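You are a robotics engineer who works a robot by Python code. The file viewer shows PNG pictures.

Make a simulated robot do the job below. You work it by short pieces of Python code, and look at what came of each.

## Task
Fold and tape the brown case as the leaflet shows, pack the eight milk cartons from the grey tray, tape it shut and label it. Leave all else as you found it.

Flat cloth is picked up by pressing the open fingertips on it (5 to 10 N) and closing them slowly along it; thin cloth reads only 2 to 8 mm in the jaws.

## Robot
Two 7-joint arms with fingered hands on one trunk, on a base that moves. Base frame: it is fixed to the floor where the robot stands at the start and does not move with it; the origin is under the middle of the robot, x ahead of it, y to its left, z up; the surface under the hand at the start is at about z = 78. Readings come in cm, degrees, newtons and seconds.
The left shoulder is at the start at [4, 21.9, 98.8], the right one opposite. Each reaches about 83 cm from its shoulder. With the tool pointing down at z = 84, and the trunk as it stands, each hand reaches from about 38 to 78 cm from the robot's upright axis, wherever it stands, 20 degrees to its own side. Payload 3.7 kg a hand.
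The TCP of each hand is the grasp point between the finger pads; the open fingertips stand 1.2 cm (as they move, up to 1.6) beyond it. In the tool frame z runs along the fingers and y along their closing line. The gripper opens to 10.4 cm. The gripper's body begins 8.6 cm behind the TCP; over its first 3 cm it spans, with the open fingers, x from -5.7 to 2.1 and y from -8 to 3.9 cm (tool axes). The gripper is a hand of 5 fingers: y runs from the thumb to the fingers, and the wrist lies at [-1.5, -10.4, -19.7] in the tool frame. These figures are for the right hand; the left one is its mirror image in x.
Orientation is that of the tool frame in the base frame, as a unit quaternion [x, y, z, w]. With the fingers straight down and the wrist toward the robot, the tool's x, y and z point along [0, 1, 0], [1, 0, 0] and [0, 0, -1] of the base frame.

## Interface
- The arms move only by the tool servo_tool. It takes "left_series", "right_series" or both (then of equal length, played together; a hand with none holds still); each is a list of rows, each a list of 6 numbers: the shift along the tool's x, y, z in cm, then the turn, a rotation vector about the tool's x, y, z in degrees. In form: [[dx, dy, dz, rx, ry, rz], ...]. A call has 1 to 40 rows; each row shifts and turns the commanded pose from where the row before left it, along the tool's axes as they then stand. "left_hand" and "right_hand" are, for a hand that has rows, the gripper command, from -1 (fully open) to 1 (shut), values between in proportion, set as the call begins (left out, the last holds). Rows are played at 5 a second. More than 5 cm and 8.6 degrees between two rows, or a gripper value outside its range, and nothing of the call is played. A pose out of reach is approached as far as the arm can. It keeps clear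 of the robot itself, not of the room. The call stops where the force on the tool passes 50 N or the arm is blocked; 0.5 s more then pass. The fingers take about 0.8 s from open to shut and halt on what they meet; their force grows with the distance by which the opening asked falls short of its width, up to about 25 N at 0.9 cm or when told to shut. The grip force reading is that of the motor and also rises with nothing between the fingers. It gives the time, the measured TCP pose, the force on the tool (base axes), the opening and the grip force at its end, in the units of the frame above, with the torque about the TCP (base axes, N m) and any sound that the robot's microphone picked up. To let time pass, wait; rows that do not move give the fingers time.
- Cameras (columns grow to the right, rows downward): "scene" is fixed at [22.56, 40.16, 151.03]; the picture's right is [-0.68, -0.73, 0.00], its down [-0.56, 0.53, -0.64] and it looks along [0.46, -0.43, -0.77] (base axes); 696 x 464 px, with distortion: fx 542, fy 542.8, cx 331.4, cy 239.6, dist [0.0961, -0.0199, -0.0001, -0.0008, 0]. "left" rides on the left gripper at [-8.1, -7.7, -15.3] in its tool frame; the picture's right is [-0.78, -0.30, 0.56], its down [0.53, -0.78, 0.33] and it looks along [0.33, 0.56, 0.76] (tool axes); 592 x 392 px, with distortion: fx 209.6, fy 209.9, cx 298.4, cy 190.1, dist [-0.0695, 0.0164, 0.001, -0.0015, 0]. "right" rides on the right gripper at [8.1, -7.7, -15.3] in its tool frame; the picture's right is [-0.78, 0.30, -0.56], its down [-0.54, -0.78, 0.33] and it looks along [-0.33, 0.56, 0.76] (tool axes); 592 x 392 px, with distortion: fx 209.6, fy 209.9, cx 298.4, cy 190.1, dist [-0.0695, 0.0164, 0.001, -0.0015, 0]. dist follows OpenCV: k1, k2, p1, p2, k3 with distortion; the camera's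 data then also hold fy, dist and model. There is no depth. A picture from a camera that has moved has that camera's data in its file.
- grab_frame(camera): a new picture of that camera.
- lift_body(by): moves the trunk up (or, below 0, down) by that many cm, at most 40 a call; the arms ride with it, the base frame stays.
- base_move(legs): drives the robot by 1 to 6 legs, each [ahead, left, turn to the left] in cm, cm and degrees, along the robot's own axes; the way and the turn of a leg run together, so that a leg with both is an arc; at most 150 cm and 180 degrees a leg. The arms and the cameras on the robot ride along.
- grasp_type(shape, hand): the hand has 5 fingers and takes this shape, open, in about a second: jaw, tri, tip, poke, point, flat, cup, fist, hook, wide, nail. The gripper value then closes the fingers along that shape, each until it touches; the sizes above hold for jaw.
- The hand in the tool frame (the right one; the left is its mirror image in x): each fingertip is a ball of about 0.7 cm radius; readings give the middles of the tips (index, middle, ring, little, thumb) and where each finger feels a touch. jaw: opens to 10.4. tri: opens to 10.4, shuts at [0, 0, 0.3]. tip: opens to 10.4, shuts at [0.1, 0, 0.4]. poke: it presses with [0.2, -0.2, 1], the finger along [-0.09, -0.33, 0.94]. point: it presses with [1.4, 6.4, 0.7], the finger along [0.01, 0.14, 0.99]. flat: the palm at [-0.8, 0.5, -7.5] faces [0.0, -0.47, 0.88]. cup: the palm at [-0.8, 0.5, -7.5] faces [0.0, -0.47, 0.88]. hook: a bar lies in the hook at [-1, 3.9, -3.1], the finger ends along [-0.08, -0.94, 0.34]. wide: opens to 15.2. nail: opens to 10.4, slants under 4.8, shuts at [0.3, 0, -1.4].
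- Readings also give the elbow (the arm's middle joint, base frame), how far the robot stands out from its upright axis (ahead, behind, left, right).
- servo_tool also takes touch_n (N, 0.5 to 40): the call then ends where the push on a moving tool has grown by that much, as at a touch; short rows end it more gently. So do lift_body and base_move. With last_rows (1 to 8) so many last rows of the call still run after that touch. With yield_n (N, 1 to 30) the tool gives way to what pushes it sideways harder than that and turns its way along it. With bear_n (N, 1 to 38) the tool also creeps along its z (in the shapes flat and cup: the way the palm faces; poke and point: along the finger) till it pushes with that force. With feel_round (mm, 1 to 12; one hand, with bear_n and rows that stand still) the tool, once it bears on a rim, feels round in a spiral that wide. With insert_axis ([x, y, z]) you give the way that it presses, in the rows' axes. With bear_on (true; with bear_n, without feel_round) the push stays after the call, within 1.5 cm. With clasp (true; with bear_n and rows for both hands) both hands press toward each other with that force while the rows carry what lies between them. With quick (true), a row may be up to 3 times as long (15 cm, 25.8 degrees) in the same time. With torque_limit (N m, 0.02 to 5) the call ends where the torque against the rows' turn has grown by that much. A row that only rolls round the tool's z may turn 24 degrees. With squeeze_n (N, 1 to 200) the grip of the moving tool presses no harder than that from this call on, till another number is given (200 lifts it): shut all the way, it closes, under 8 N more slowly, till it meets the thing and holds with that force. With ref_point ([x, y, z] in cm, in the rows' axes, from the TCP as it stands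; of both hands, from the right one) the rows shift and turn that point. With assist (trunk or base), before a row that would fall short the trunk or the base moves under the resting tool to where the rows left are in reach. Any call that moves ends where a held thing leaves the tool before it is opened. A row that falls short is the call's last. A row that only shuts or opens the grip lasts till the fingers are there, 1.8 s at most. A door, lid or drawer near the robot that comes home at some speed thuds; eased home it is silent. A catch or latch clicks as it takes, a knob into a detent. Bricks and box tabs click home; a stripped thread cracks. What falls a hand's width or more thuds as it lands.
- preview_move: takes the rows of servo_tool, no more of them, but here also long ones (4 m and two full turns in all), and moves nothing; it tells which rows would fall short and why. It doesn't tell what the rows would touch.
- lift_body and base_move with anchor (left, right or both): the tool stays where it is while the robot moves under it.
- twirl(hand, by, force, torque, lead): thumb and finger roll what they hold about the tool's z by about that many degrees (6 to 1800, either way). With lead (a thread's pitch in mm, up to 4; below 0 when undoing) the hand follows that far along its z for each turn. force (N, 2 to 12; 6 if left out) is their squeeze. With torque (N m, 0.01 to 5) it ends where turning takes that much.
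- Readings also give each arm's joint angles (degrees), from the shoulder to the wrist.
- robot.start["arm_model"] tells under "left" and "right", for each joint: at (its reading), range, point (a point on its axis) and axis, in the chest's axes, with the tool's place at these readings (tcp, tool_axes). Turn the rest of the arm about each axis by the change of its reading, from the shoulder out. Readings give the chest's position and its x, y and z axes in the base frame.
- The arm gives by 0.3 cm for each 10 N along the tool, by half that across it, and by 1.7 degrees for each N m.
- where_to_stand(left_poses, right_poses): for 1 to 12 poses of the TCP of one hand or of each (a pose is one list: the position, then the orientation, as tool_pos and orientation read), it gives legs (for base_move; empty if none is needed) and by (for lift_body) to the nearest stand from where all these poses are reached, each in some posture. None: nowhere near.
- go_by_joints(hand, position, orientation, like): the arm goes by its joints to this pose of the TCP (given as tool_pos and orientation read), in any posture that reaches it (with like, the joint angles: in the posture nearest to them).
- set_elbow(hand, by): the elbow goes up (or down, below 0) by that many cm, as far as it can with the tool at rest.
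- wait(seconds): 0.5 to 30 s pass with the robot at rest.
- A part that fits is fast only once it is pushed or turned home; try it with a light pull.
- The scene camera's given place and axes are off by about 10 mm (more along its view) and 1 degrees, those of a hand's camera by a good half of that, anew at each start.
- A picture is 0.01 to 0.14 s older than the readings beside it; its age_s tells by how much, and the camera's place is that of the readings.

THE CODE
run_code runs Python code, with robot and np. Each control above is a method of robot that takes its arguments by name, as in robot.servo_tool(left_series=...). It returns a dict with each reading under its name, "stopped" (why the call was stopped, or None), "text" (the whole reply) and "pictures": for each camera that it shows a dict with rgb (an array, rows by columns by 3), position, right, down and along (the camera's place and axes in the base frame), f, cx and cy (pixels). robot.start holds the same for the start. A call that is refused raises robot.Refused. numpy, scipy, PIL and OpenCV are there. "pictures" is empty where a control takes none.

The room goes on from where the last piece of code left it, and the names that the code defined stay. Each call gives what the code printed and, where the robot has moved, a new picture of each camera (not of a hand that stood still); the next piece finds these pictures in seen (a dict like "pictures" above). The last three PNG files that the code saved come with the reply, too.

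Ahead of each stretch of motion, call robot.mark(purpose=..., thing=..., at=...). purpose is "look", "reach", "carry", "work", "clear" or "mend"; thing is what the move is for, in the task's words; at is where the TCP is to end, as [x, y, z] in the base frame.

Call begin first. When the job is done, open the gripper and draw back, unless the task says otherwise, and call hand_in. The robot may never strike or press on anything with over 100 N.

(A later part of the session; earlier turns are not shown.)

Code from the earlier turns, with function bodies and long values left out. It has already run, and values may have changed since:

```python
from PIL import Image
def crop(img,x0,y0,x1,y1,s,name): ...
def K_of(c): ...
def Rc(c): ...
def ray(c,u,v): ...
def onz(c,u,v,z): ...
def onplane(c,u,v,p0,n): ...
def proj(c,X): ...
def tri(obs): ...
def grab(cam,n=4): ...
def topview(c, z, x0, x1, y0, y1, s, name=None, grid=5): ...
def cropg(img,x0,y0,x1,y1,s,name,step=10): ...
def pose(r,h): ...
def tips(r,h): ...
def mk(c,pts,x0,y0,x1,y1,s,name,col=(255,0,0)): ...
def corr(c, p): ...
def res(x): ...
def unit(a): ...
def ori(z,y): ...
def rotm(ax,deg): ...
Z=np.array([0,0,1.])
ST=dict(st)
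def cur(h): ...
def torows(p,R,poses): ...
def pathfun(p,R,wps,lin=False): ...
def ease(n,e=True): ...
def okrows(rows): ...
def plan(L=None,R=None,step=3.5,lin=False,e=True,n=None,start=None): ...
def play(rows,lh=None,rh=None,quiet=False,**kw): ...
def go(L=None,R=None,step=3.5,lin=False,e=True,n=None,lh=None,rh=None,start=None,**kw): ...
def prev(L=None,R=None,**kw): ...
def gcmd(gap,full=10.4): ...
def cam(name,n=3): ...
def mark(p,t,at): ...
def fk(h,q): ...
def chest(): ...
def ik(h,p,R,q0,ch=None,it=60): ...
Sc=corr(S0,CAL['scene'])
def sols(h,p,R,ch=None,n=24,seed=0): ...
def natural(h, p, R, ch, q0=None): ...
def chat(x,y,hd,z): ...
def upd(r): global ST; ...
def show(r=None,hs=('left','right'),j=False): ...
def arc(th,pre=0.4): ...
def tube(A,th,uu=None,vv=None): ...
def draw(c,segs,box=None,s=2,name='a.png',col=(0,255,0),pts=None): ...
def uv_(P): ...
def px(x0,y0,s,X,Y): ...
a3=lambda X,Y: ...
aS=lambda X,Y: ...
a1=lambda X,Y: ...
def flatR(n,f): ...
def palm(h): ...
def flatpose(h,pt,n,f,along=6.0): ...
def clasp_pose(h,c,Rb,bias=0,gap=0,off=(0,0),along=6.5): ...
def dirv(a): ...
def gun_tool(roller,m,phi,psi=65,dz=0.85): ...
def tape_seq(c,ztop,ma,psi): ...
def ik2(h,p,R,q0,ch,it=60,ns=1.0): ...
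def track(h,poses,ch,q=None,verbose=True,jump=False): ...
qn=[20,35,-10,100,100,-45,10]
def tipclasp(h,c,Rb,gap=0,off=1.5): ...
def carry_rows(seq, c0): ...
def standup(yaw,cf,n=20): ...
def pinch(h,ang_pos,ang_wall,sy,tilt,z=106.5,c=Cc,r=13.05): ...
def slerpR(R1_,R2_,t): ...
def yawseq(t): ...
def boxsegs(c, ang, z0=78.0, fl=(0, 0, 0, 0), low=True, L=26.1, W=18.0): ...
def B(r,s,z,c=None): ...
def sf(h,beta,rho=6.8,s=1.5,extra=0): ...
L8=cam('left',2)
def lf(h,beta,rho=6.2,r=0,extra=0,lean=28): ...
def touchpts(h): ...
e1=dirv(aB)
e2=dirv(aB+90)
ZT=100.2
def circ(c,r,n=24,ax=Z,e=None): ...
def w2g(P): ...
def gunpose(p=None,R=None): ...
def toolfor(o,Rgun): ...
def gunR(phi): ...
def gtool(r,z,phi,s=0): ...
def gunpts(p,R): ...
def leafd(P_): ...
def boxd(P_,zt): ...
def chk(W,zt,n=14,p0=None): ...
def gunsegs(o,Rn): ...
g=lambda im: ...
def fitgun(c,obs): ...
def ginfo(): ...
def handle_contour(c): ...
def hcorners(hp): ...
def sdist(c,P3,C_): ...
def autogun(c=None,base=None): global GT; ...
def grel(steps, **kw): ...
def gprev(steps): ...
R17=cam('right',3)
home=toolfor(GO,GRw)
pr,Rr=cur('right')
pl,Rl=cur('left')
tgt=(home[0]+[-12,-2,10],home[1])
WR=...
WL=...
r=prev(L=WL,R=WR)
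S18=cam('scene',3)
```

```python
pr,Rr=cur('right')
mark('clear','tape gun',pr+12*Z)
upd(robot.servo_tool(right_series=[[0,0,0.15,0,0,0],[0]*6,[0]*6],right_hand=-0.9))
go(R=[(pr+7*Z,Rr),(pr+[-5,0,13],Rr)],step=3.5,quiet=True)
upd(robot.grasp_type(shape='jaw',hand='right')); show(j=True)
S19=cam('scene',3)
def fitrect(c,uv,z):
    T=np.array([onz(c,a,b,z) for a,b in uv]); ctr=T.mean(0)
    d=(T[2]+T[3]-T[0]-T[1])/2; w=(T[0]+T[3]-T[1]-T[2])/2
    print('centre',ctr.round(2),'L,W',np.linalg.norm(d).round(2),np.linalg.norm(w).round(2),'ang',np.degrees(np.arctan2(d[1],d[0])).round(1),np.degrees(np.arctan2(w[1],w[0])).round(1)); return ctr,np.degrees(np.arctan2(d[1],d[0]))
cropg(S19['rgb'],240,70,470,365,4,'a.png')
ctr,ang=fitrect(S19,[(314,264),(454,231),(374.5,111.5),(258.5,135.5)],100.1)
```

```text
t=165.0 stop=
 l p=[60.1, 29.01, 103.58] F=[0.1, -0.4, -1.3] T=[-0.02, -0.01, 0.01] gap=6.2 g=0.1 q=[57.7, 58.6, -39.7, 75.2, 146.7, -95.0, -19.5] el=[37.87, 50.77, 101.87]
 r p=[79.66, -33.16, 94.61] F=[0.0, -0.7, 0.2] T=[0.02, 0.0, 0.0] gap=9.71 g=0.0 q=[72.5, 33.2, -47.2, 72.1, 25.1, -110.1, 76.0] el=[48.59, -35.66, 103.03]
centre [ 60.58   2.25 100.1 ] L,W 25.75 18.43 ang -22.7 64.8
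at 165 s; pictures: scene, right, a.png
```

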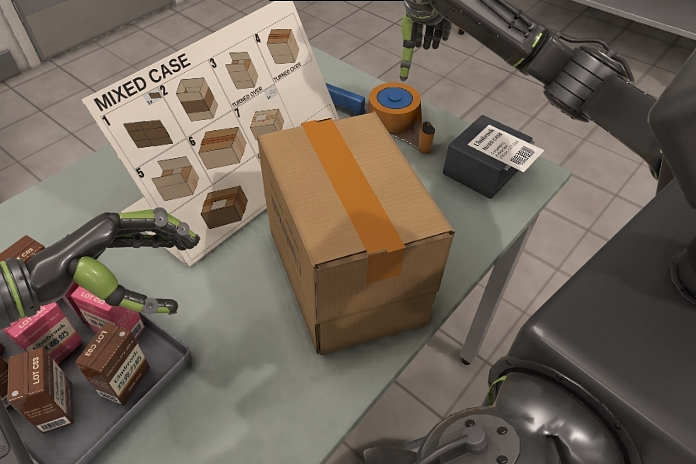

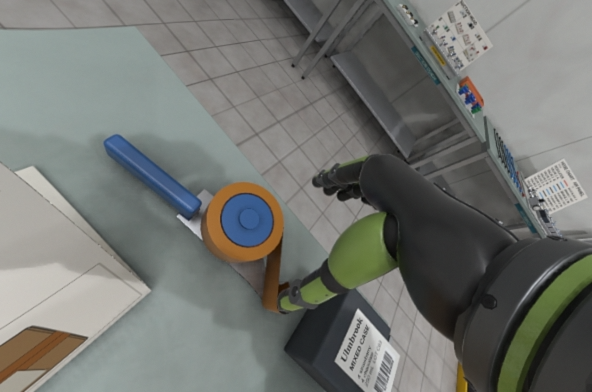

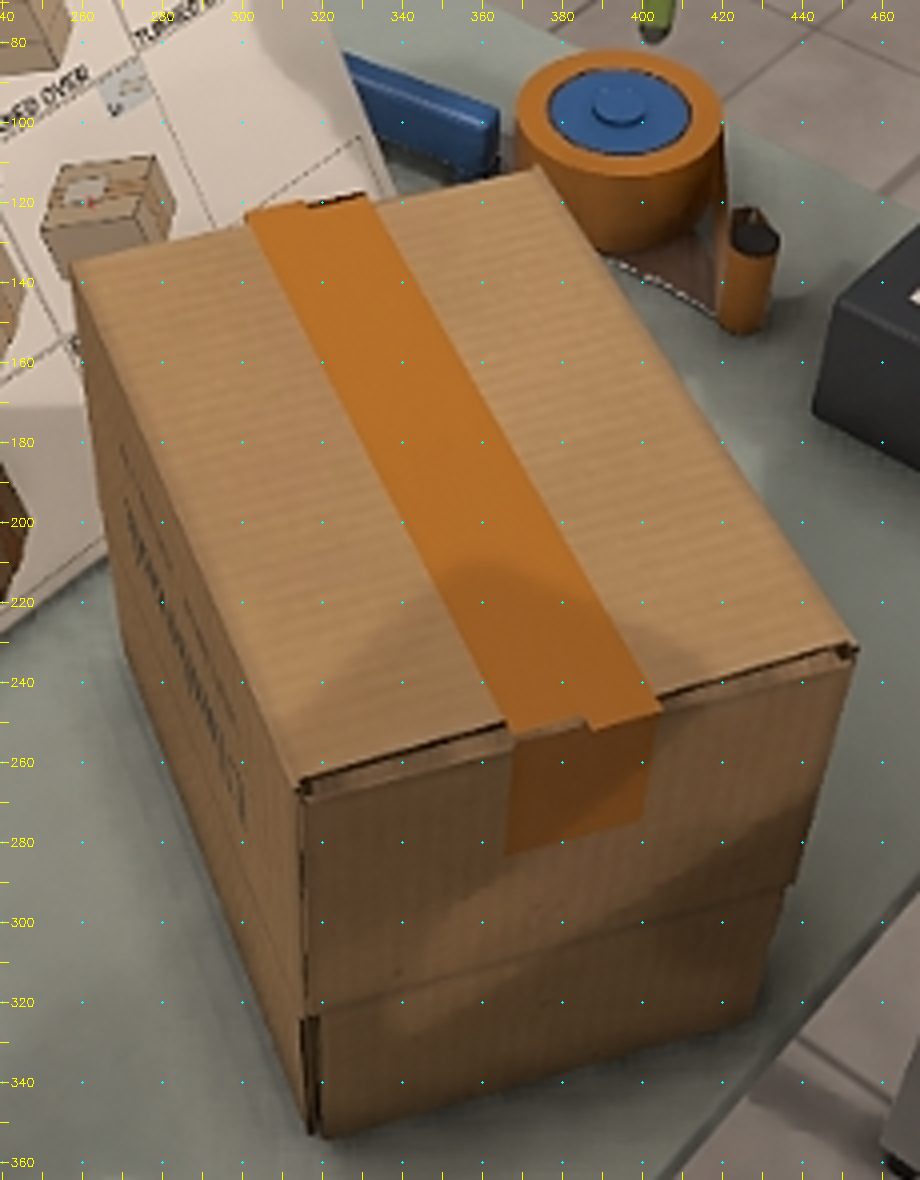

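```python
cB=ctr[:2].copy(); aB=-22.7; e1=dirv(aB); e2=dirv(aB+90)
def wclasp(h,c,beta,gap=0,ee=None):
    a1,a2=(e1,e2) if ee is None else ee
    s=1 if h=='left' else -1; b=np.radians(beta); y=np.cos(b)*a1-np.sin(b)*Z
    R=ori(-s*a2,y); return np.array(c)+s*(9.2+1.15+gap)*a2,R
Cw=B(0,0,93.7)
def flipseq(c0,h0,h1,cf,yaw,n=16,fw=15.8,bw=6.5,step1=True):
    # rotation by 90 deg about e2, near end going up
    seq=[(c0+[0,0,0.6],np.eye(3)),(c0+[0,0,1.8],np.eye(3))]
    for t in ease(n):
        a=np.radians(90*t); c=c0+(np.array([cf[0],cf[1],0])-[c0[0],c0[1],0])*t
        c[2]=78+h0*np.cos(a)+h1*np.sin(a)+2.0-1.1*t
        seq.append((c,rotm(Z,yaw*t)@rotm(e2,90*t)))
    return seq
print(rotm(e2,90)@(-e1))
ch=chat(18.2,10,-15,110)
for h,b0 in(('left',15),('right',15)):
    p0=wclasp(h,Cw,b0); sq=flipseq(Cw,15.8,13.2,(60,3),0)
    track(h,[wclasp(h,Cw,b0,3),p0]+[(c+Rb@(p0[0]-Cw),Rb@p0[1]) for c,Rb in sq[6::5]+sq[-1:]],ch,q=qn,jump=True)
```

```text
[-1.51159564e-18 -7.84798616e-17  1.00000000e+00]
l [66. 15. 94.] [  8.  40.  -1. 107. 107. -56.  43.] 0.0 el [38. 49. 86.] wr [64. 37. 95.]
l [65. 12. 94.] [  9.  38.  -4. 110. 102. -53.  47.] 0.0 el [38. 48. 86.] wr [63. 34. 95.]
l [ 64.  12. 100.] [ 26.  51. -13. 114. 102. -63.  88.] 0.0 el [44. 51. 93.] wr [ 64.  34. 106.]
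l [64. 12. 99.] [ 42.  54. -28. 105. 111. -78. 111.] 0.0 el [48. 51. 97.] wr [ 68.  32. 108.]
l [64. 13. 93.] [ 50.  51. -45.  92. 119. -88. 122.] 0.0 el [50. 49. 98.] wr [ 72.  30. 103.]
l [64. 13. 92.] [ 53.  52. -50.  91. 122. -87. 122.] 0.0 el [50. 49. 99.] wr [ 73.  30. 103.]
r [ 55. -10.  94.] [ -3.  42. -11. 131.  65. -32.  82.] 0.0 el [ 11. -32.  86.] wr [ 38. -24.  95.]
r [57. -7. 94.] [  0.  35. -14. 131.  56. -36.  86.] 0.0 el [ 14. -30.  84.] wr [ 39. -21.  95.]
r [ 56.  -7. 100.] [ 19.  34. -11. 136.  62. -69. 121.] 0.0 el [ 22. -32.  86.] wr [ 41. -22. 106.]
r [56. -7. 99.] [ 31.  39. -17. 128.  80. -80. 145.] 0.0 el [ 25. -35.  89.] wr [ 45. -23. 108.]
r [56. -7. 93.] [ 33.  43. -29. 115.  97. -78. 153.] 0.0 el [ 25. -36.  91.] wr [ 49. -25. 103.]
r [56. -7. 92.] [ 37.  47. -36. 114. 102. -72. 152.] 0.0 el [ 25. -38.  93.] wr [ 50. -25. 103.]
at 165 s; pictures: none, as the robot has not moved
```

```python
mark('reach','brown case',wclasp('right',Cw,5)[0])
upd(robot.base_move(legs=[[0,8,-15]])); show(); print(ST['robot x, y, heading'])
pL=wclasp('left',Cw,15,0.7); pR=wclasp('right',Cw,5,0.7)
pl,Rl=cur('left'); pr,Rr=cur('right')
WL=[(pL[0]+4*e2+2*Z,slerpR(Rl,pL[1],0.9)),pL]
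WR=[(np.array([58,-24,98.]),slerpR(Rr,pR[1],0.6)),(pR[0]-4.5*e2,pR[1]),pR]
r=prev(L=WL,R=WR)
if 'fall short' not in r['text']:
    go(L=WL,R=WR,step=4,lh=gcmd(7),rh=gcmd(7),quiet=True); show(j=True)
```

```text
t=166.8 stop=
 l p=[66.58, 25.14, 103.61] F=[0.5, 0.4, -0.4] T=[0.01, 0.01, 0.0] gap=6.2 g=0.2
 r p=[69.33, -39.77, 94.64] F=[-1.3, -0.6, 1.4] T=[0.0, 0.02, 0.01] gap=9.71 g=0.0
[19.46, 10.31, -15.3]
every row is in reach
left fingertips at the last pose, as now bent (base frame): [[68.2, 10.5, 93.3], [67.8, 10.6, 91.7], [67.6, 11.2, 90.0], [68.0, 12.3, 88.6], [61.2, 13.5, 94.7]]
right fingertips at the last pose, as now bent (base frame): [[61.9, -10.0, 93.7], [61.9, -9.9, 92.0], [61.6, -10.3, 90.4], [60.5, -11.7, 88.8], [51.0, -5.7, 94.1]]
t=171.5 stop=
 l p=[64.97, 12.42, 93.79] F=[-0.2, 0.1, 0.1] T=[0.02, 0.03, 0.02] gap=7.04 g=0.1 q=[18.3, 62.9, -31.8, 112.5, 133.1, -28.7, 28.8] el=[42.48, 55.97, 95.89]
 r p=[56.48, -8.17, 93.4] F=[-0.9, 1.2, 0.0] T=[0.01, 0.0, -0.03] gap=7.05 g=0.0 q=[-5.8, 37.6, -12.1, 130.2, 65.7, -25.3, 67.2] el=[11.88, -30.02, 84.69]
at 171 s; pictures: scene, right, left
```

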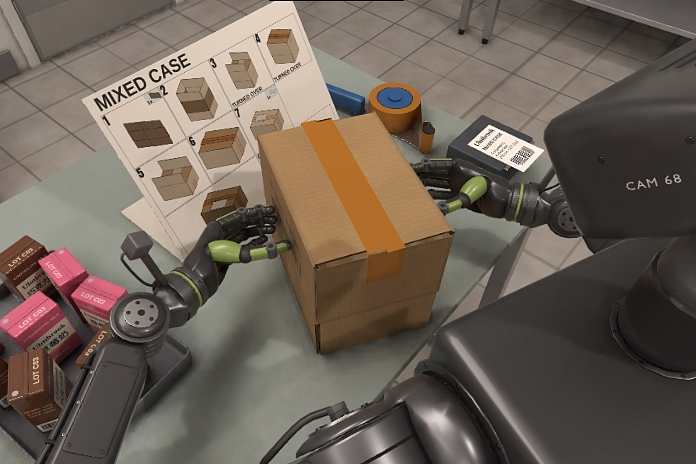

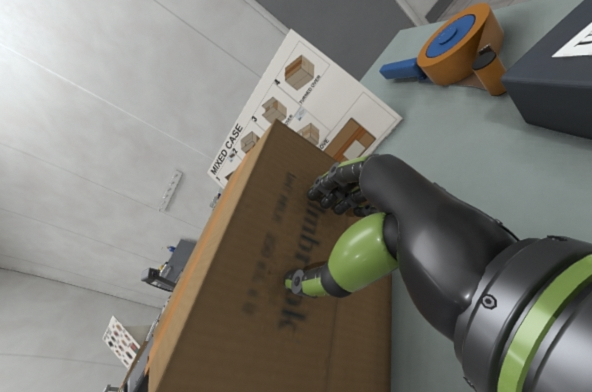

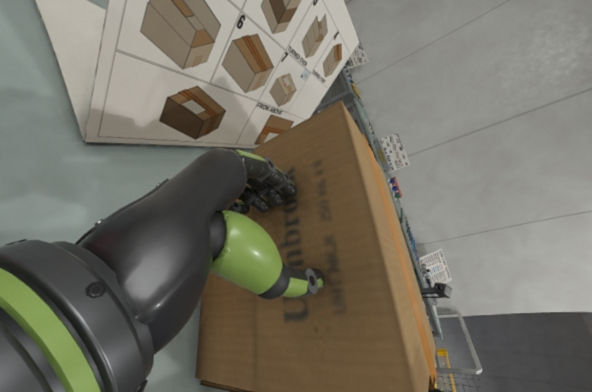

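```python
S20=cam('scene',1); print([onz(S20,436,330,z).round() for z in(112,118,124)])
def squeeze(dl,dr=None,n=3):
    dr=dl if dr is None else dr
    upd(robot.servo_tool(left_series=[[0,0,dl/n,0,0,0]]*n,right_series=[[0,0,dr/n,0,0,0]]*n)); show()
mark('reach','brown case',wclasp('right',Cw,5)[0])
squeeze(1.0,1.0)
```

```text
[array([ 33.,  18., 112.]), array([ 32.,  22., 118.]), array([ 30.,  25., 124.])]
t=172.5 stop=
 l p=[64.65, 11.92, 93.72] F=[3.2, 8.3, 0.2] T=[0.0, 0.0, -0.03] gap=7.04 g=0.2 touch=[None, [0.77, 4.18, 1.23], None, None, [-0.44, -4.92, 1.09]]
 r p=[56.87, -7.61, 93.43] F=[-4.6, -7.8, -1.5] T=[-0.03, 0.04, 0.0] gap=7.04 g=0.0 touch=[[1.02, 4.5, 1.19], [-0.83, 4.3, 1.29], None, None, [0.44, -4.88, 1.15]]
at 172 s; pictures: scene, right, left
```

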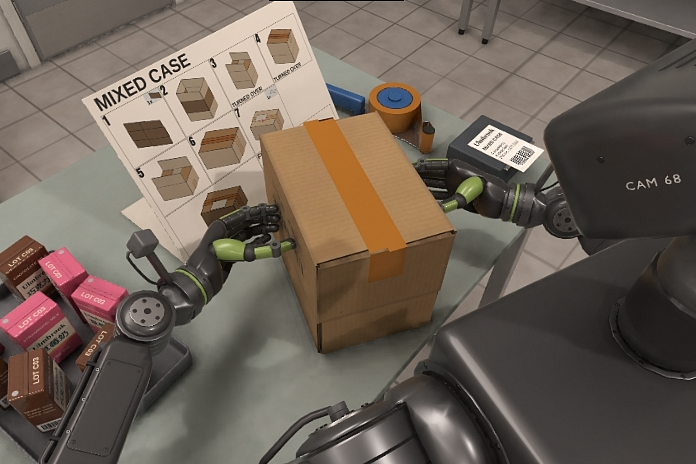

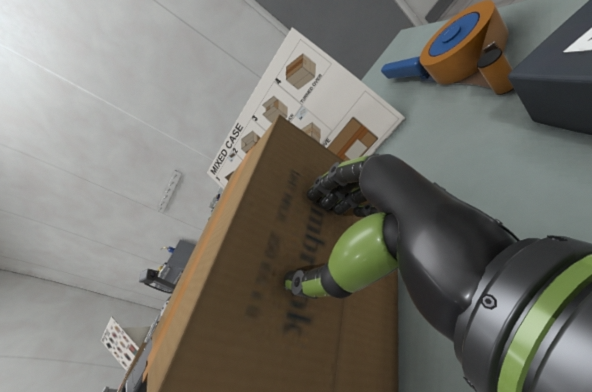

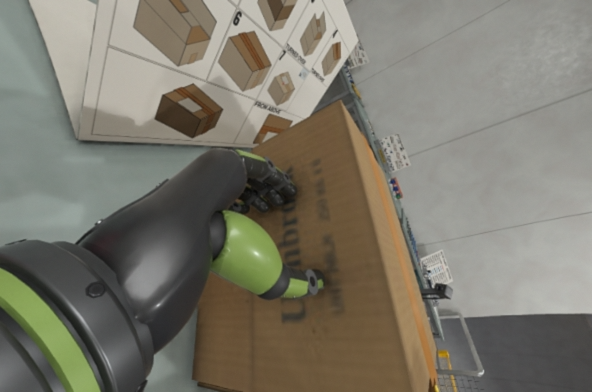

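```python
c0=(cur('left')[0]+cur('right')[0])/2; c0[2]=93.7; print(c0)
sq=flipseq(c0,15.8,13.3,(62,1.7),0,n=15)
rows=carry_rows(sq,c0); r=robot.preview_move(**rows); print(r['text'][:300],okrows(rows['left_series']),okrows(rows['right_series']))
if 'fall short' not in r['text']:
    mark('carry','brown case',[58,-8,91.3])
    play(rows,quiet=True); show()
    pl,Rl=cur('left'); pr,Rr=cur('right')
    go(L=[(pl-1.6*Z,Rl)],R=[(pr-1.6*Z,Rr)],step=0.3,e=False,touch_n=2,quiet=True); show(j=True)
```

```text
[60.76   2.155 93.7  ]
every row is in reach
left fingertips at the last pose, as now bent (base frame): [[65.2, 10.6, 88.2], [63.8, 11.4, 88.7], [62.4, 12.3, 89.0], [61.6, 14.0, 89.1], [66.8, 10.1, 96.6]]
right fingertips at the last pose, as now bent (base frame): [[58.0, -7.2, 87.9], [56.4, -6.6, 88.1], [54.8, -6.3, 88 True True
t=176.4 stop=
 l p=[66.21, 11.25, 92.12] F=[2.7, 8.7, 0.5] T=[0.11, -0.05, -0.12] gap=7.34 g=2.3 touch=[None, [1.24, 4.17, 1.17], None, None, [-0.34, -5.03, 1.09]]
 r p=[57.56, -7.81, 91.95] F=[-2.3, -8.3, 0.6] T=[0.05, -0.04, -0.04] gap=6.61 g=1.1 touch=[[0.93, 4.14, 1.25], [-0.7, 4.13, 1.22], None, None, [0.57, -4.28, 1.18]]
t=177.3 stop=stopped in row 2 (left hand): the force on the tool changed by as much as was asked; the commanded pose now li
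 l p=[66.21, 11.27, 92.14] F=[0.9, 2.1, -0.3] T=[0.07, -0.02, 0.01] gap=5.73 g=6.0 touch=[[-1.01, 3.94, 1.17], None, None, None, None] q=[64.2, 53.3, -65.5, 88.8, 128.1, -81.0, 118.8] el=[53.27, 49.2, 101.67]
 r p=[57.4, -7.91, 91.93] F=[-0.8, -0.7, -1.3] T=[0.07, -0.02, -0.02] gap=7.07 g=1.0 touch=[None, None, None, None, [0.42, -4.63, 1.18]] q=[24.3, 31.4, -12.4, 116.7, 85.8, -91.5, 145.5] el=[25.96, -30.63, 85.96]
at 177 s; pictures: scene, right, left
```

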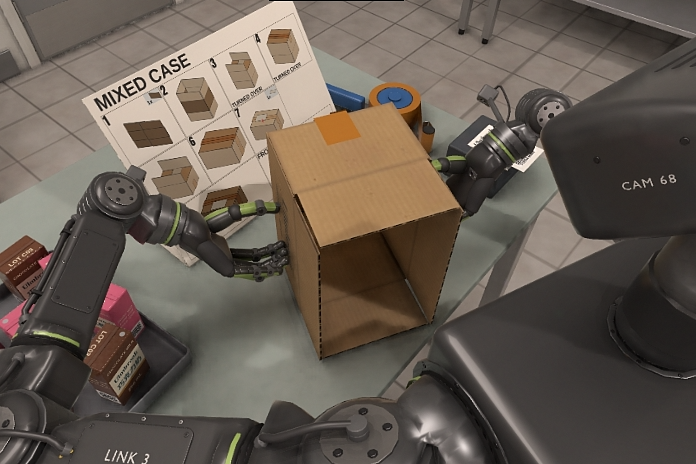

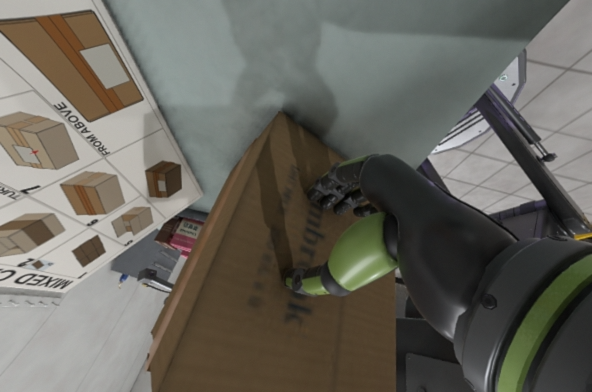

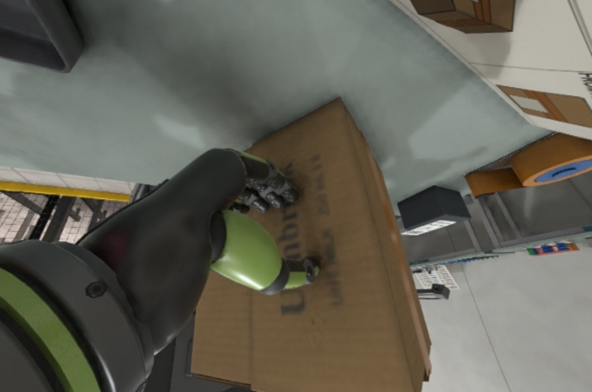

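```python
S21=cam('scene',2); L21=cam('left',2); R21=cam('right',2)
def bx(P_): d=np.array(P_)-B(0,0,0); return np.array([d@e1,d@e2,d[2]]).round(2)
for z in(78,78.8): print(z,bx(onz(L21,339,97,z)),bx(onz(R21,281,111,z)),bx(onz(S21,322,358,z)),bx(onz(S21,431,324,z)))
for z in(104.3,105.1): print(z,[bx(onz(S21,a,b,z)) for a,b in((268,134),(393,104),(293,196),(433,166),(320,248),(460,207))])
print(bx(cur('left')[0]),bx(cur('right')[0]))
cropg(S21['rgb'],250,90,480,370,4,'a.png');
```

```text
78 [ 7.83  8.83 78.  ] [ 7.49 -8.95 78.  ] [-13.43   8.82  78.  ] [-13.68  -9.27  78.  ]
78.8 [ 7.98  9.53 78.8 ] [ 7.61 -9.6  78.8 ] [-13.83   8.95  78.8 ] [-14.08  -8.95  78.8 ]
104.3 [array([  7.9 ,   8.85, 104.3 ]), array([  8.22,  -9.98, 104.3 ]), array([ -4.55,   9.17, 104.3 ]), array([ -5.56,  -9.51, 104.3 ]), array([-13.48,   8.74, 104.3 ]), array([-13.22,  -9.28, 104.3 ])]
105.1 [array([  6.93,   9.05, 105.1 ]), array([  7.24,  -9.47, 105.1 ]), array([ -5.32,   9.36, 105.1 ]), array([ -6.31,  -9.  , 105.1 ]), array([-14.1 ,   8.94, 105.1 ]), array([-13.84,  -8.78, 105.1 ])]
[ 1.71 10.5  92.14] [  0.98 -10.6   91.93]
at 178 s; pictures: a.png
```

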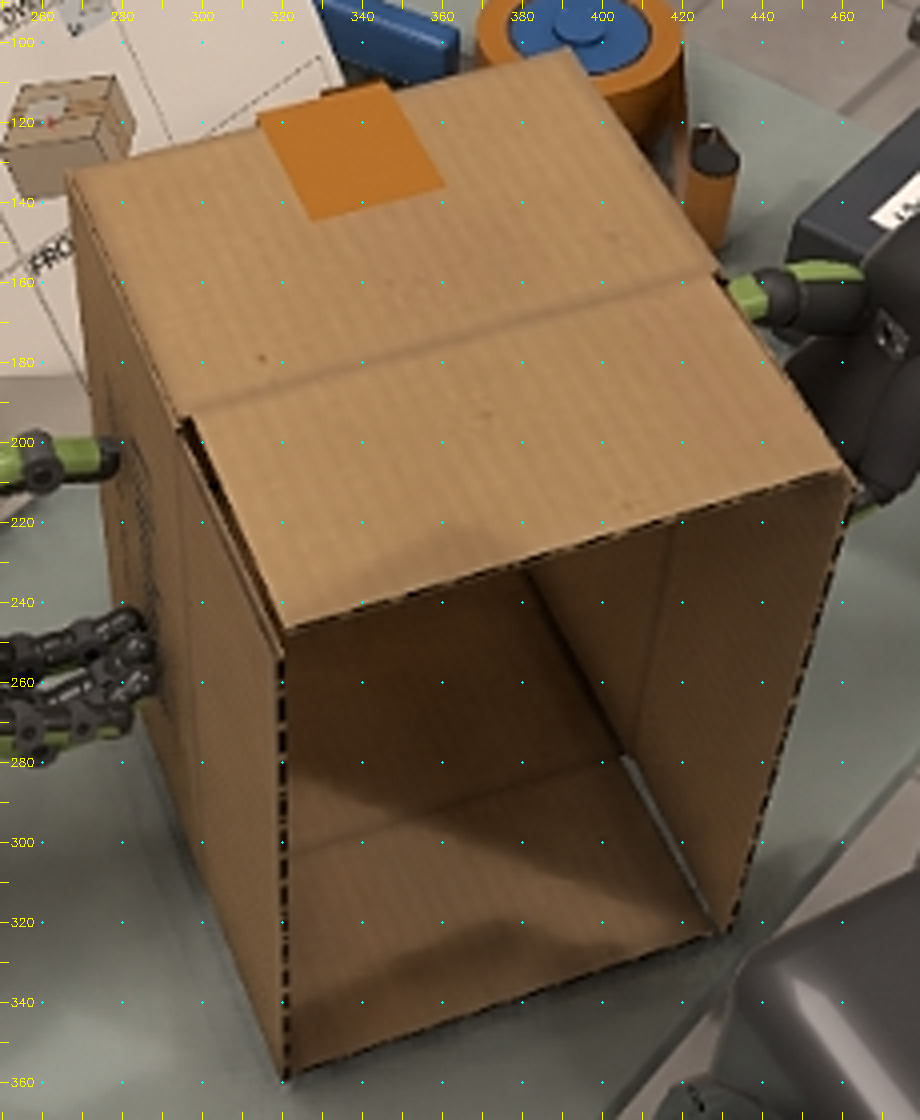

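```python
pl,Rl=cur('left'); pr,Rr=cur('right')
Cw2=B(1.3,0,91.2)
pL=wclasp('left',Cw2,25,1.0); pR=wclasp('right',Cw2,8,1.0)
WL=[(pl-0.5*Z,Rl),(pl-0.6*Z+1.6*e2,Rl),(pL[0]+0.8*e2,slerpR(Rl,pL[1],0.8)),pL]; WR=[(pr-0.5*Z,Rr),(pr-0.6*Z-1.6*e2,Rr),(pR[0]-0.8*e2,slerpR(Rr,pR[1],0.8)),pR]
mark('carry','brown case',pr-0.5*Z)
go(L=WL[:2],R=WR[:2],n=3,e=False,lin=True,quiet=True)
mark('reach','brown case',pR[0])
go(L=WL[2:],R=WR[2:],step=4.8,lh=gcmd(6.4),rh=gcmd(6.4),quiet=True); show()
S22=cam('scene',2); print([bx(onz(S22,a,b,104.3)) for a,b in((268,134),(393,104))])
```

```text
t=182.2 stop=
 l p=[65.92, 12.38, 91.27] F=[-0.2, 0.2, 0.2] T=[0.04, 0.0, -0.02] gap=6.52 g=0.0
 r p=[57.25, -8.65, 91.21] F=[0.1, 0.4, 1.1] T=[0.01, 0.01, 0.03] gap=6.3 g=0.0
[array([  7.9 ,   8.85, 104.3 ]), array([  8.22,  -9.98, 104.3 ])]
at 182 s; pictures: scene, right, left
```

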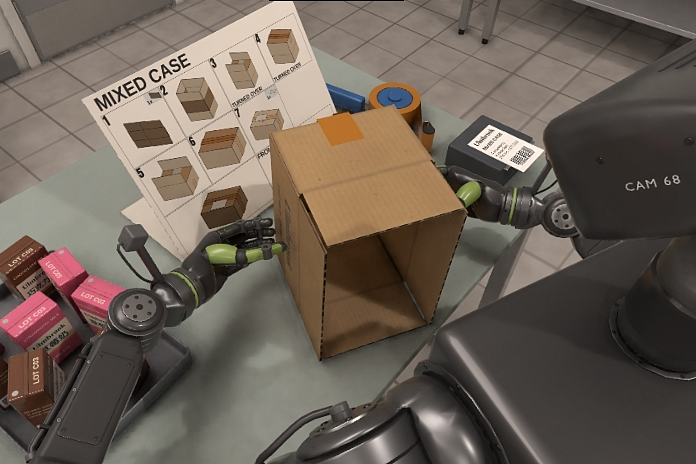

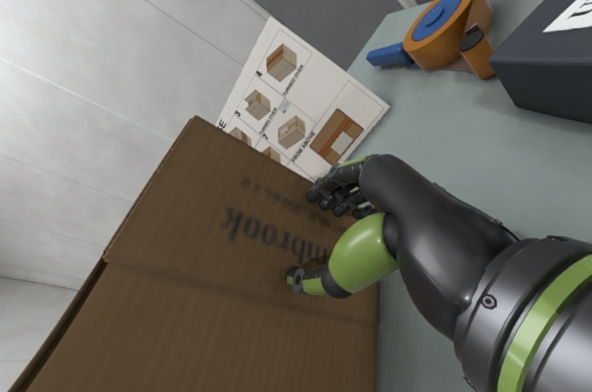

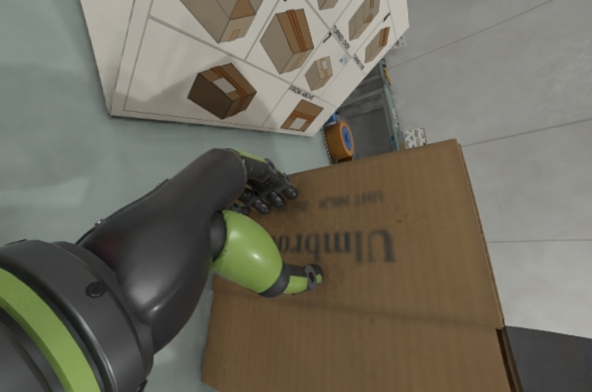

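```python
pl,Rl=cur('left'); pr,Rr=cur('right')
go(L=[(pl-1.2*e1-0.8*e2,Rl),(pl-1.2*e1-1.65*e2,Rl)],R=[(pr-1.2*e1+0.3*e2,Rr),(pr-1.2*e1+1.0*e2,Rr)],n=4,e=False,lin=True)
c0=B(1.3,-0.3,91.15)
sq=flipseq(c0,13.2,6.6,(59.8,3),-2,n=15)
HJ=np.array([[0.6,4.6,0.4],[-4.3,5.2,-1.4],[-4.6,5.6,-4],[0,6.2,-4],[-5.8,2,-8]])
for h in('left','right'):
    p,R=cur(h); c,Rb=sq[-1]; P_=c+(p+(HJ*([-1,1,1] if h=='left' else 1))@R.T-c0)@Rb.T; print(h,P_[:,2].round(1))
rows=carry_rows(sq,c0); r=robot.preview_move(**rows); print(r['text'][:200],okrows(rows['left_series']),okrows(rows['right_series']))
```

```text
t=183.4 stop=
 l p=[64.68, 11.79, 91.13] F=[4.2, 12.2, -0.3] T=[0.1, 0.0, 0.0] gap=6.51 g=0.2 touch=[[-1.02, 4.16, 1.22], [1.38, 3.81, 1.13], None, None, [-0.28, -4.43, 1.12]]
 r p=[56.47, -7.65, 91.44] F=[-4.9, -12.1, -0.4] T=[0.08, -0.04, 0.02] gap=6.37 g=0.0 touch=[[1.03, 4.09, 1.22], [-0.7, 3.9, 1.21], None, None, [0.37, -4.48, 1.08]]
left [82.3 83.8 83.6 81.1 87.4]
right [82.1 82.2 81.9 80.7 85.7]
every row is in reach
left fingertips at the last pose, as now bent (base frame): [[62.7, 12.3, 82.9], [61.3, 13.0, 83.7], [60.0, 14.0, 84.3], [59.4, 15.6, 84.8], [65.2, 11.2, 90.4]]
right fingertips  True True
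at 183 s; pictures: scene, right, left
```

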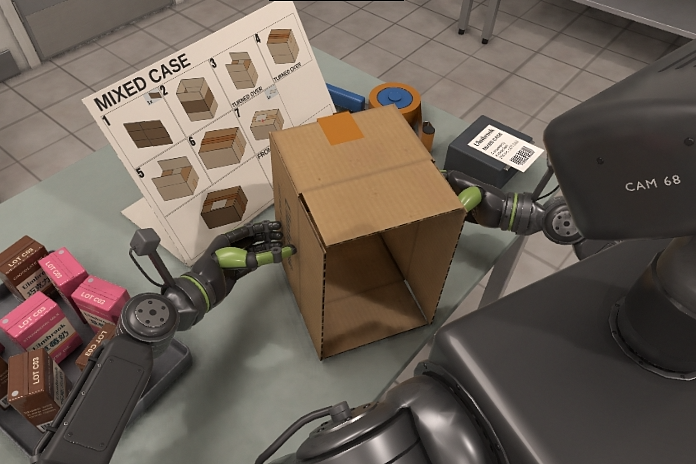

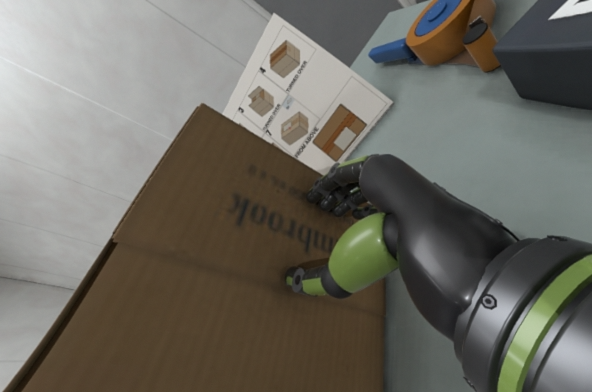

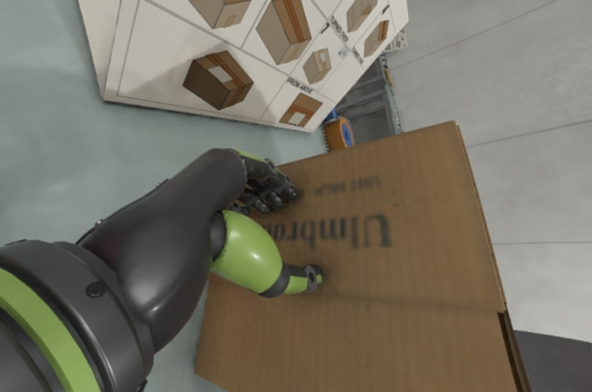

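```python
sq2=sq+[(sq[-1][0]-0.45*Z,sq[-1][1]),(sq[-1][0]-0.8*Z,sq[-1][1])]
mark('carry','brown case',[56,-6.5,86])
play(carry_rows(sq2,c0),quiet=True); show(j=True)
```

```text
t=187.6 stop=
 l p=[64.15, 12.75, 85.99] F=[3.8, 11.9, 4.8] T=[0.01, -0.01, 0.06] gap=6.19 g=0.7 touch=[[-0.93, 3.72, 1.19], [0.72, 3.78, 1.22], None, None, [-0.28, -4.61, 1.13]] q=[59.5, 51.5, -68.9, 84.1, 128.8, -84.9, 117.0] el=[53.33, 48.55, 99.67]
 r p=[55.82, -6.59, 85.82] F=[-3.5, -10.4, 2.3] T=[0.14, -0.03, -0.12] gap=6.17 g=0.5 touch=[[1.05, 3.91, 1.11], None, None, None, [0.38, -4.36, 1.09]] q=[12.3, 23.5, -7.7, 117.7, 76.6, -93.4, 140.7] el=[22.08, -25.66, 81.74]
at 188 s; pictures: scene, right, left
```

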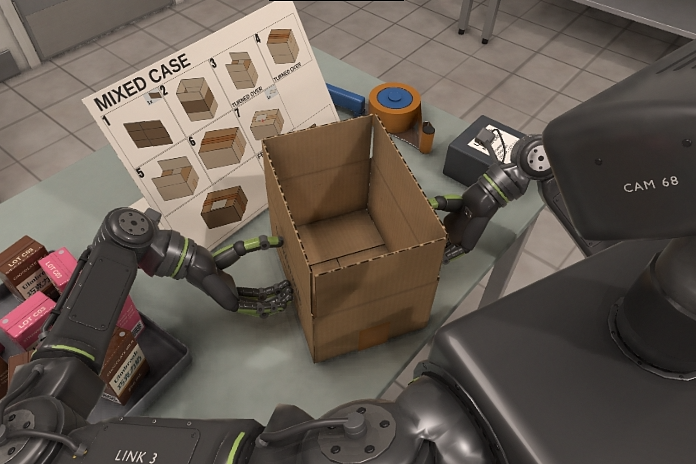

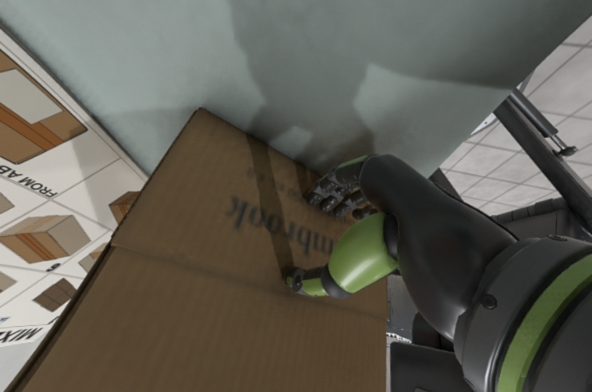

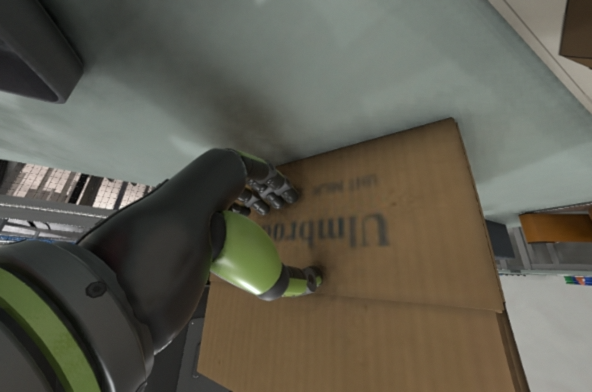

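```python
cropg(Sc['rgb'],0,225,170,445,5.5,'a.png')
cropg(L8['rgb'],160,280,330,392,7,'b.png')
cropg(R17['rgb'],230,290,340,392,9,'c.png');
```

```text
at 188 s; pictures: a.png, b.png, c.png
```

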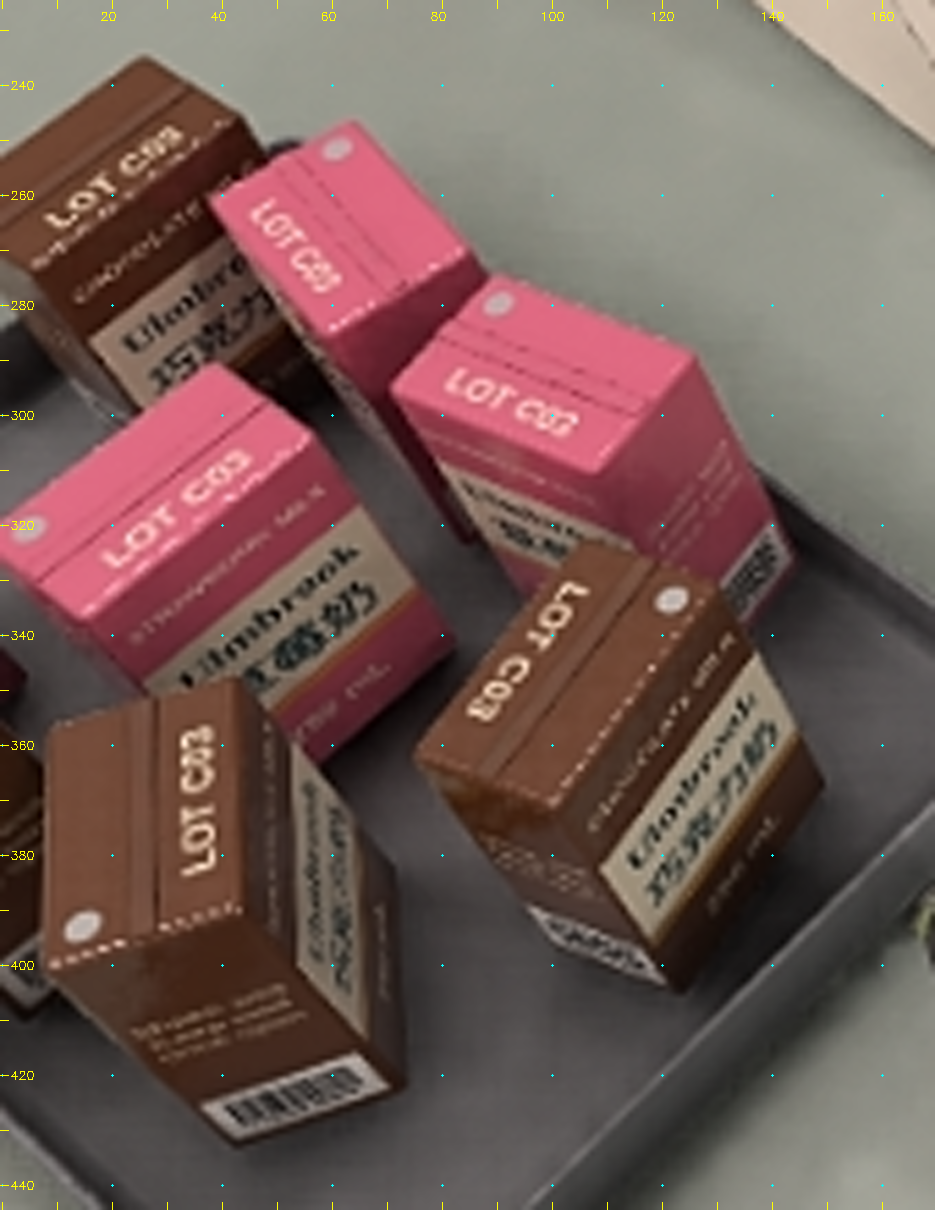

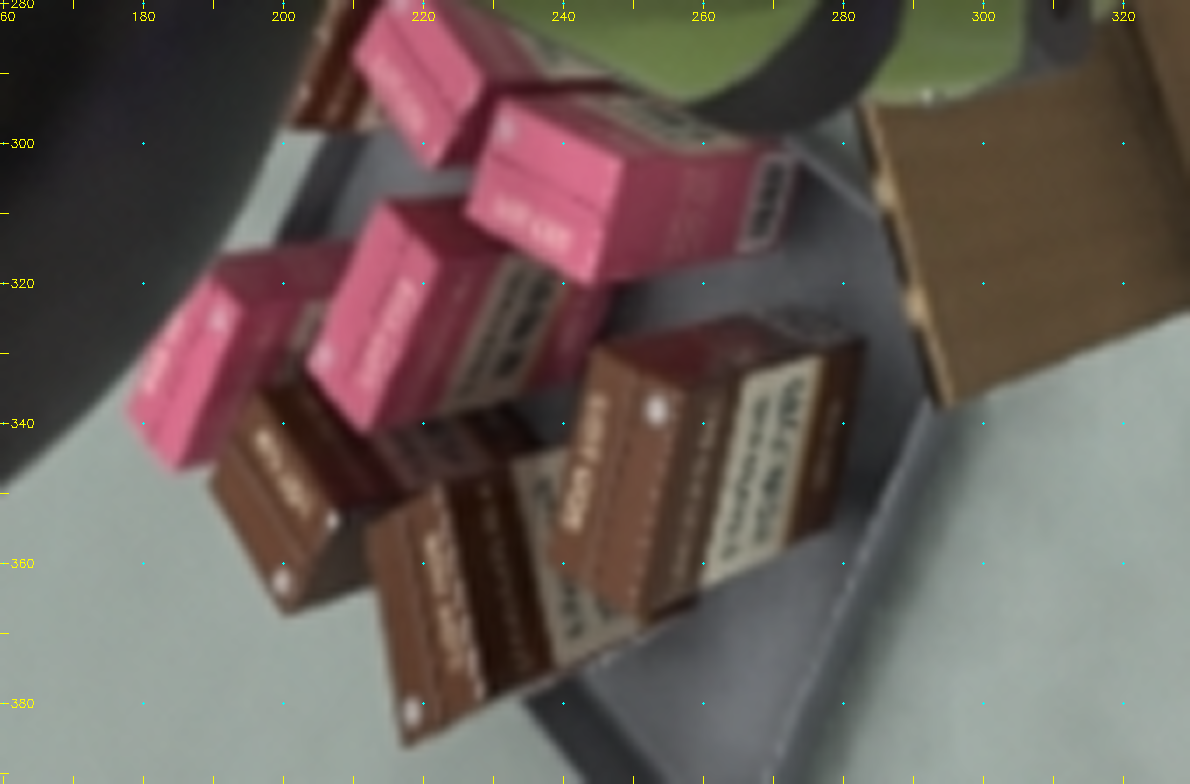

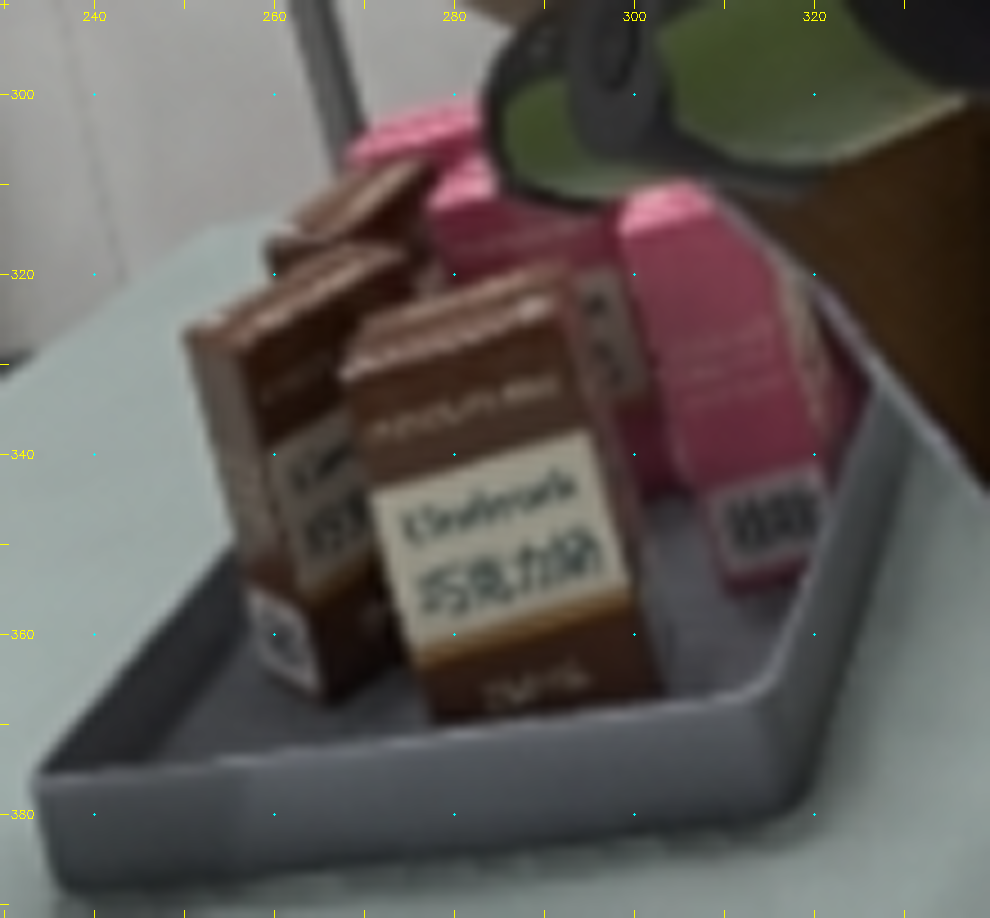

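```python
aS=lambda X,Y:px(0,225,5.5,X,Y); aL=lambda X,Y:px(160,280,7,X,Y)
# height from vertical edges
for top,bot in(((556,806),(682,993)),((243,915),(408,1085)),((697,355),(796,560)),((316,430),(457,640))):
    b=onz(Sc,*aS(*bot),78.3); d=ray(Sc,*aS(*top)); o=Sc['position']; t=((b-o)[:2]@d[:2])/(d[:2]@d[:2]); print(b.round(2),(o+t*d).round(2))
print(tri([(Sc,*aS(672,599)),(L8,*aL(657,408))]),tri([(Sc,*aS(82,926)),(L8,*aL(412,712))]),tri([(Sc,*aS(497,303)),(L8,*aL(508,125))]),tri([(Sc,*aS(30,528)),(L8,*aL(325,357))]))
a=topview(Sc,88.9,62,94,28,60,22,None,grid=2); b=topview(L8,88.9,62,94,28,60,22,None,grid=2)
Image.fromarray(np.hstack([a,b])).save('a.png')
```

```text
[65.03 40.64 78.3 ] [65.03 40.57 88.51]
[67.49 46.55 78.3 ] [67.48 46.66 88.22]
[74.28 32.21 78.3 ] [74.26 32.12 88.32]
[78.29 40.12 78.3 ] [78.28 40.   88.6 ]
(array([68.12552865, 36.09169449, 88.57041326]), [np.float64(0.04287853208281587), np.float64(0.04287853208280726)]) (array([69.36552222, 49.18846143, 88.60749457]), [np.float64(0.03632730484963593), np.float64(0.036327304849623356)]) (array([79.11354725, 35.00753543, 88.42854243]), [np.float64(0.03119465751758336), np.float64(0.031194657517592334)]) (array([80.11471524, 46.03579858, 88.67778548]), [np.float64(0.03296239257662275), np.float64(0.03296239257666128)])
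at 188 s; pictures: a.png
```

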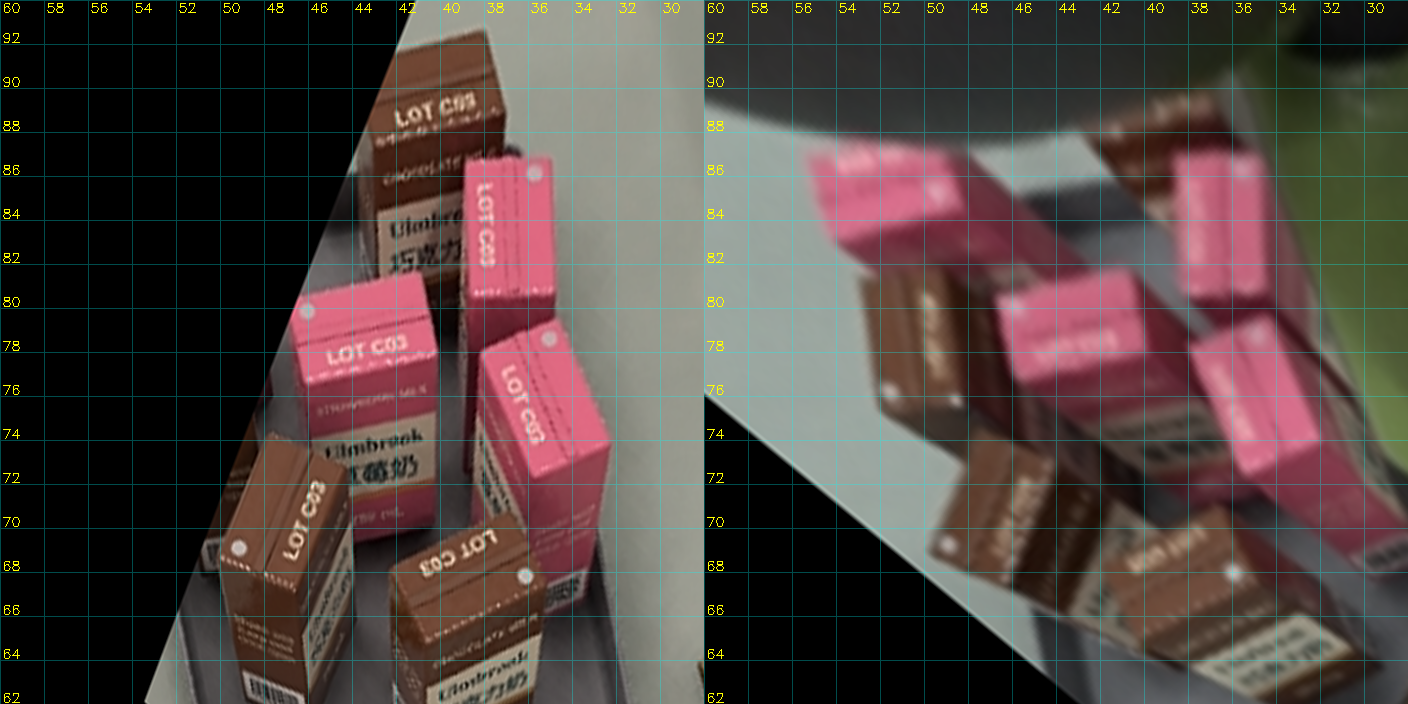

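```python
def topc(c,uvs,z=88.55):
    T=np.array([onz(c,*p,z) for p in uvs]); ctr=T.mean(0); d1=(T[1]+T[2]-T[0]-T[3])/2; d2=(T[2]+T[3]-T[0]-T[1])/2
    if np.linalg.norm(d1)<np.linalg.norm(d2): d1,d2=d2,d1
    a1=np.degrees(np.arctan2(d1[1],d1[0]))%180; a2=(np.degrees(np.arctan2(d2[1],d2[0]))+90)%180
    a2=a1+((a2-a1+90)%180-90); a=0.65*a1+0.35*a2
    print(ctr[:2].round(2),'long axis',round(a,1),np.linalg.norm(d1).round(2),np.linalg.norm(d2).round(2)); return ctr[:2],a
CT={}
for nm,pts in dict(A=[(598,535),(718,585),(556,808),(413,757)],B=[(48,722),(242,675),(243,917),(44,970)],C=[(495,272),(699,352),(602,475),(390,388)],D=[(213,360),(318,428),(86,624),(-12,540)],E=[(208,195),(354,118),(476,252),(330,336)]).items():
    print(nm,end=' '); CT[nm]=topc(Sc,[aS(*p) for p in pts])
def pickpose(c,yaw,dz=0):
    R=ori(-Z,dirv(yaw)); p=np.array([c[0],c[1],87.75+dz])-0.5*R[:,0]; return p,R
pA=pickpose(CT['A'][0],CT['A'][1]-90)
pl,Rl=cur('left'); pr,Rr=cur('right')
WL=[(pl+1.5*e2,Rl),(pl+4*e2+6*Z,Rl),(np.array([65,26,101.]),slerpR(Rl,pA[1],0.5)),(pA[0]+[-1,-2,11],pA[1]),(pA[0]+6*Z,pA[1])]
WR=[(pr-1.5*e2,Rr),(pr-4*e2+3*Z,Rr)]
r=prev(L=WL+[pA])
mark('clear','brown case',pl+4*e2+6*Z)
if 'fall short' not in r['text']:
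    go(L=WL[:2],R=WR,step=3,quiet=True)
    mark('reach','milk carton',pA[0])
    go(L=WL[2:],step=4.5,lh=gcmd(6.2),quiet=True); show(j=True)
```

```text
A [67.97 38.63] long axis 115.2 6.24 3.64
B [70.97 47.19] long axis 156.1 6.3 3.96
C [76.19 35.1 ] long axis 24.0 6.37 3.92
D [79.41 43.47] long axis 103.9 6.29 3.84
E [84.01 36.7 ] long axis 1.5 6.38 3.88
every row is in reach
left fingertips at the last pose, as now bent (base frame): [[71.4, 38.6, 87.3], [71.1, 40.2, 87.4], [70.5, 41.8, 87.7], [70.0, 43.1, 88.9], [64.3, 35.9, 87.4]]
t=193.3 stop=
 l p=[68.4, 38.1, 93.63] F=[0.3, -0.2, 0.7] T=[0.02, 0.0, 0.01] gap=6.26 g=0.1 q=[93.4, 84.0, -85.3, 129.2, 58.6, -92.5, 83.1] el=[42.47, 59.57, 110.37]
 r p=[54.28, -9.73, 88.76] F=[-0.2, 0.1, 0.1] T=[0.02, 0.02, -0.01] gap=6.34 g=0.0 q=[13.4, 27.4, -2.0, 119.7, 83.4, -97.7, 142.5] el=[21.72, -27.72, 83.02]
at 193 s; pictures: scene, right, left
```

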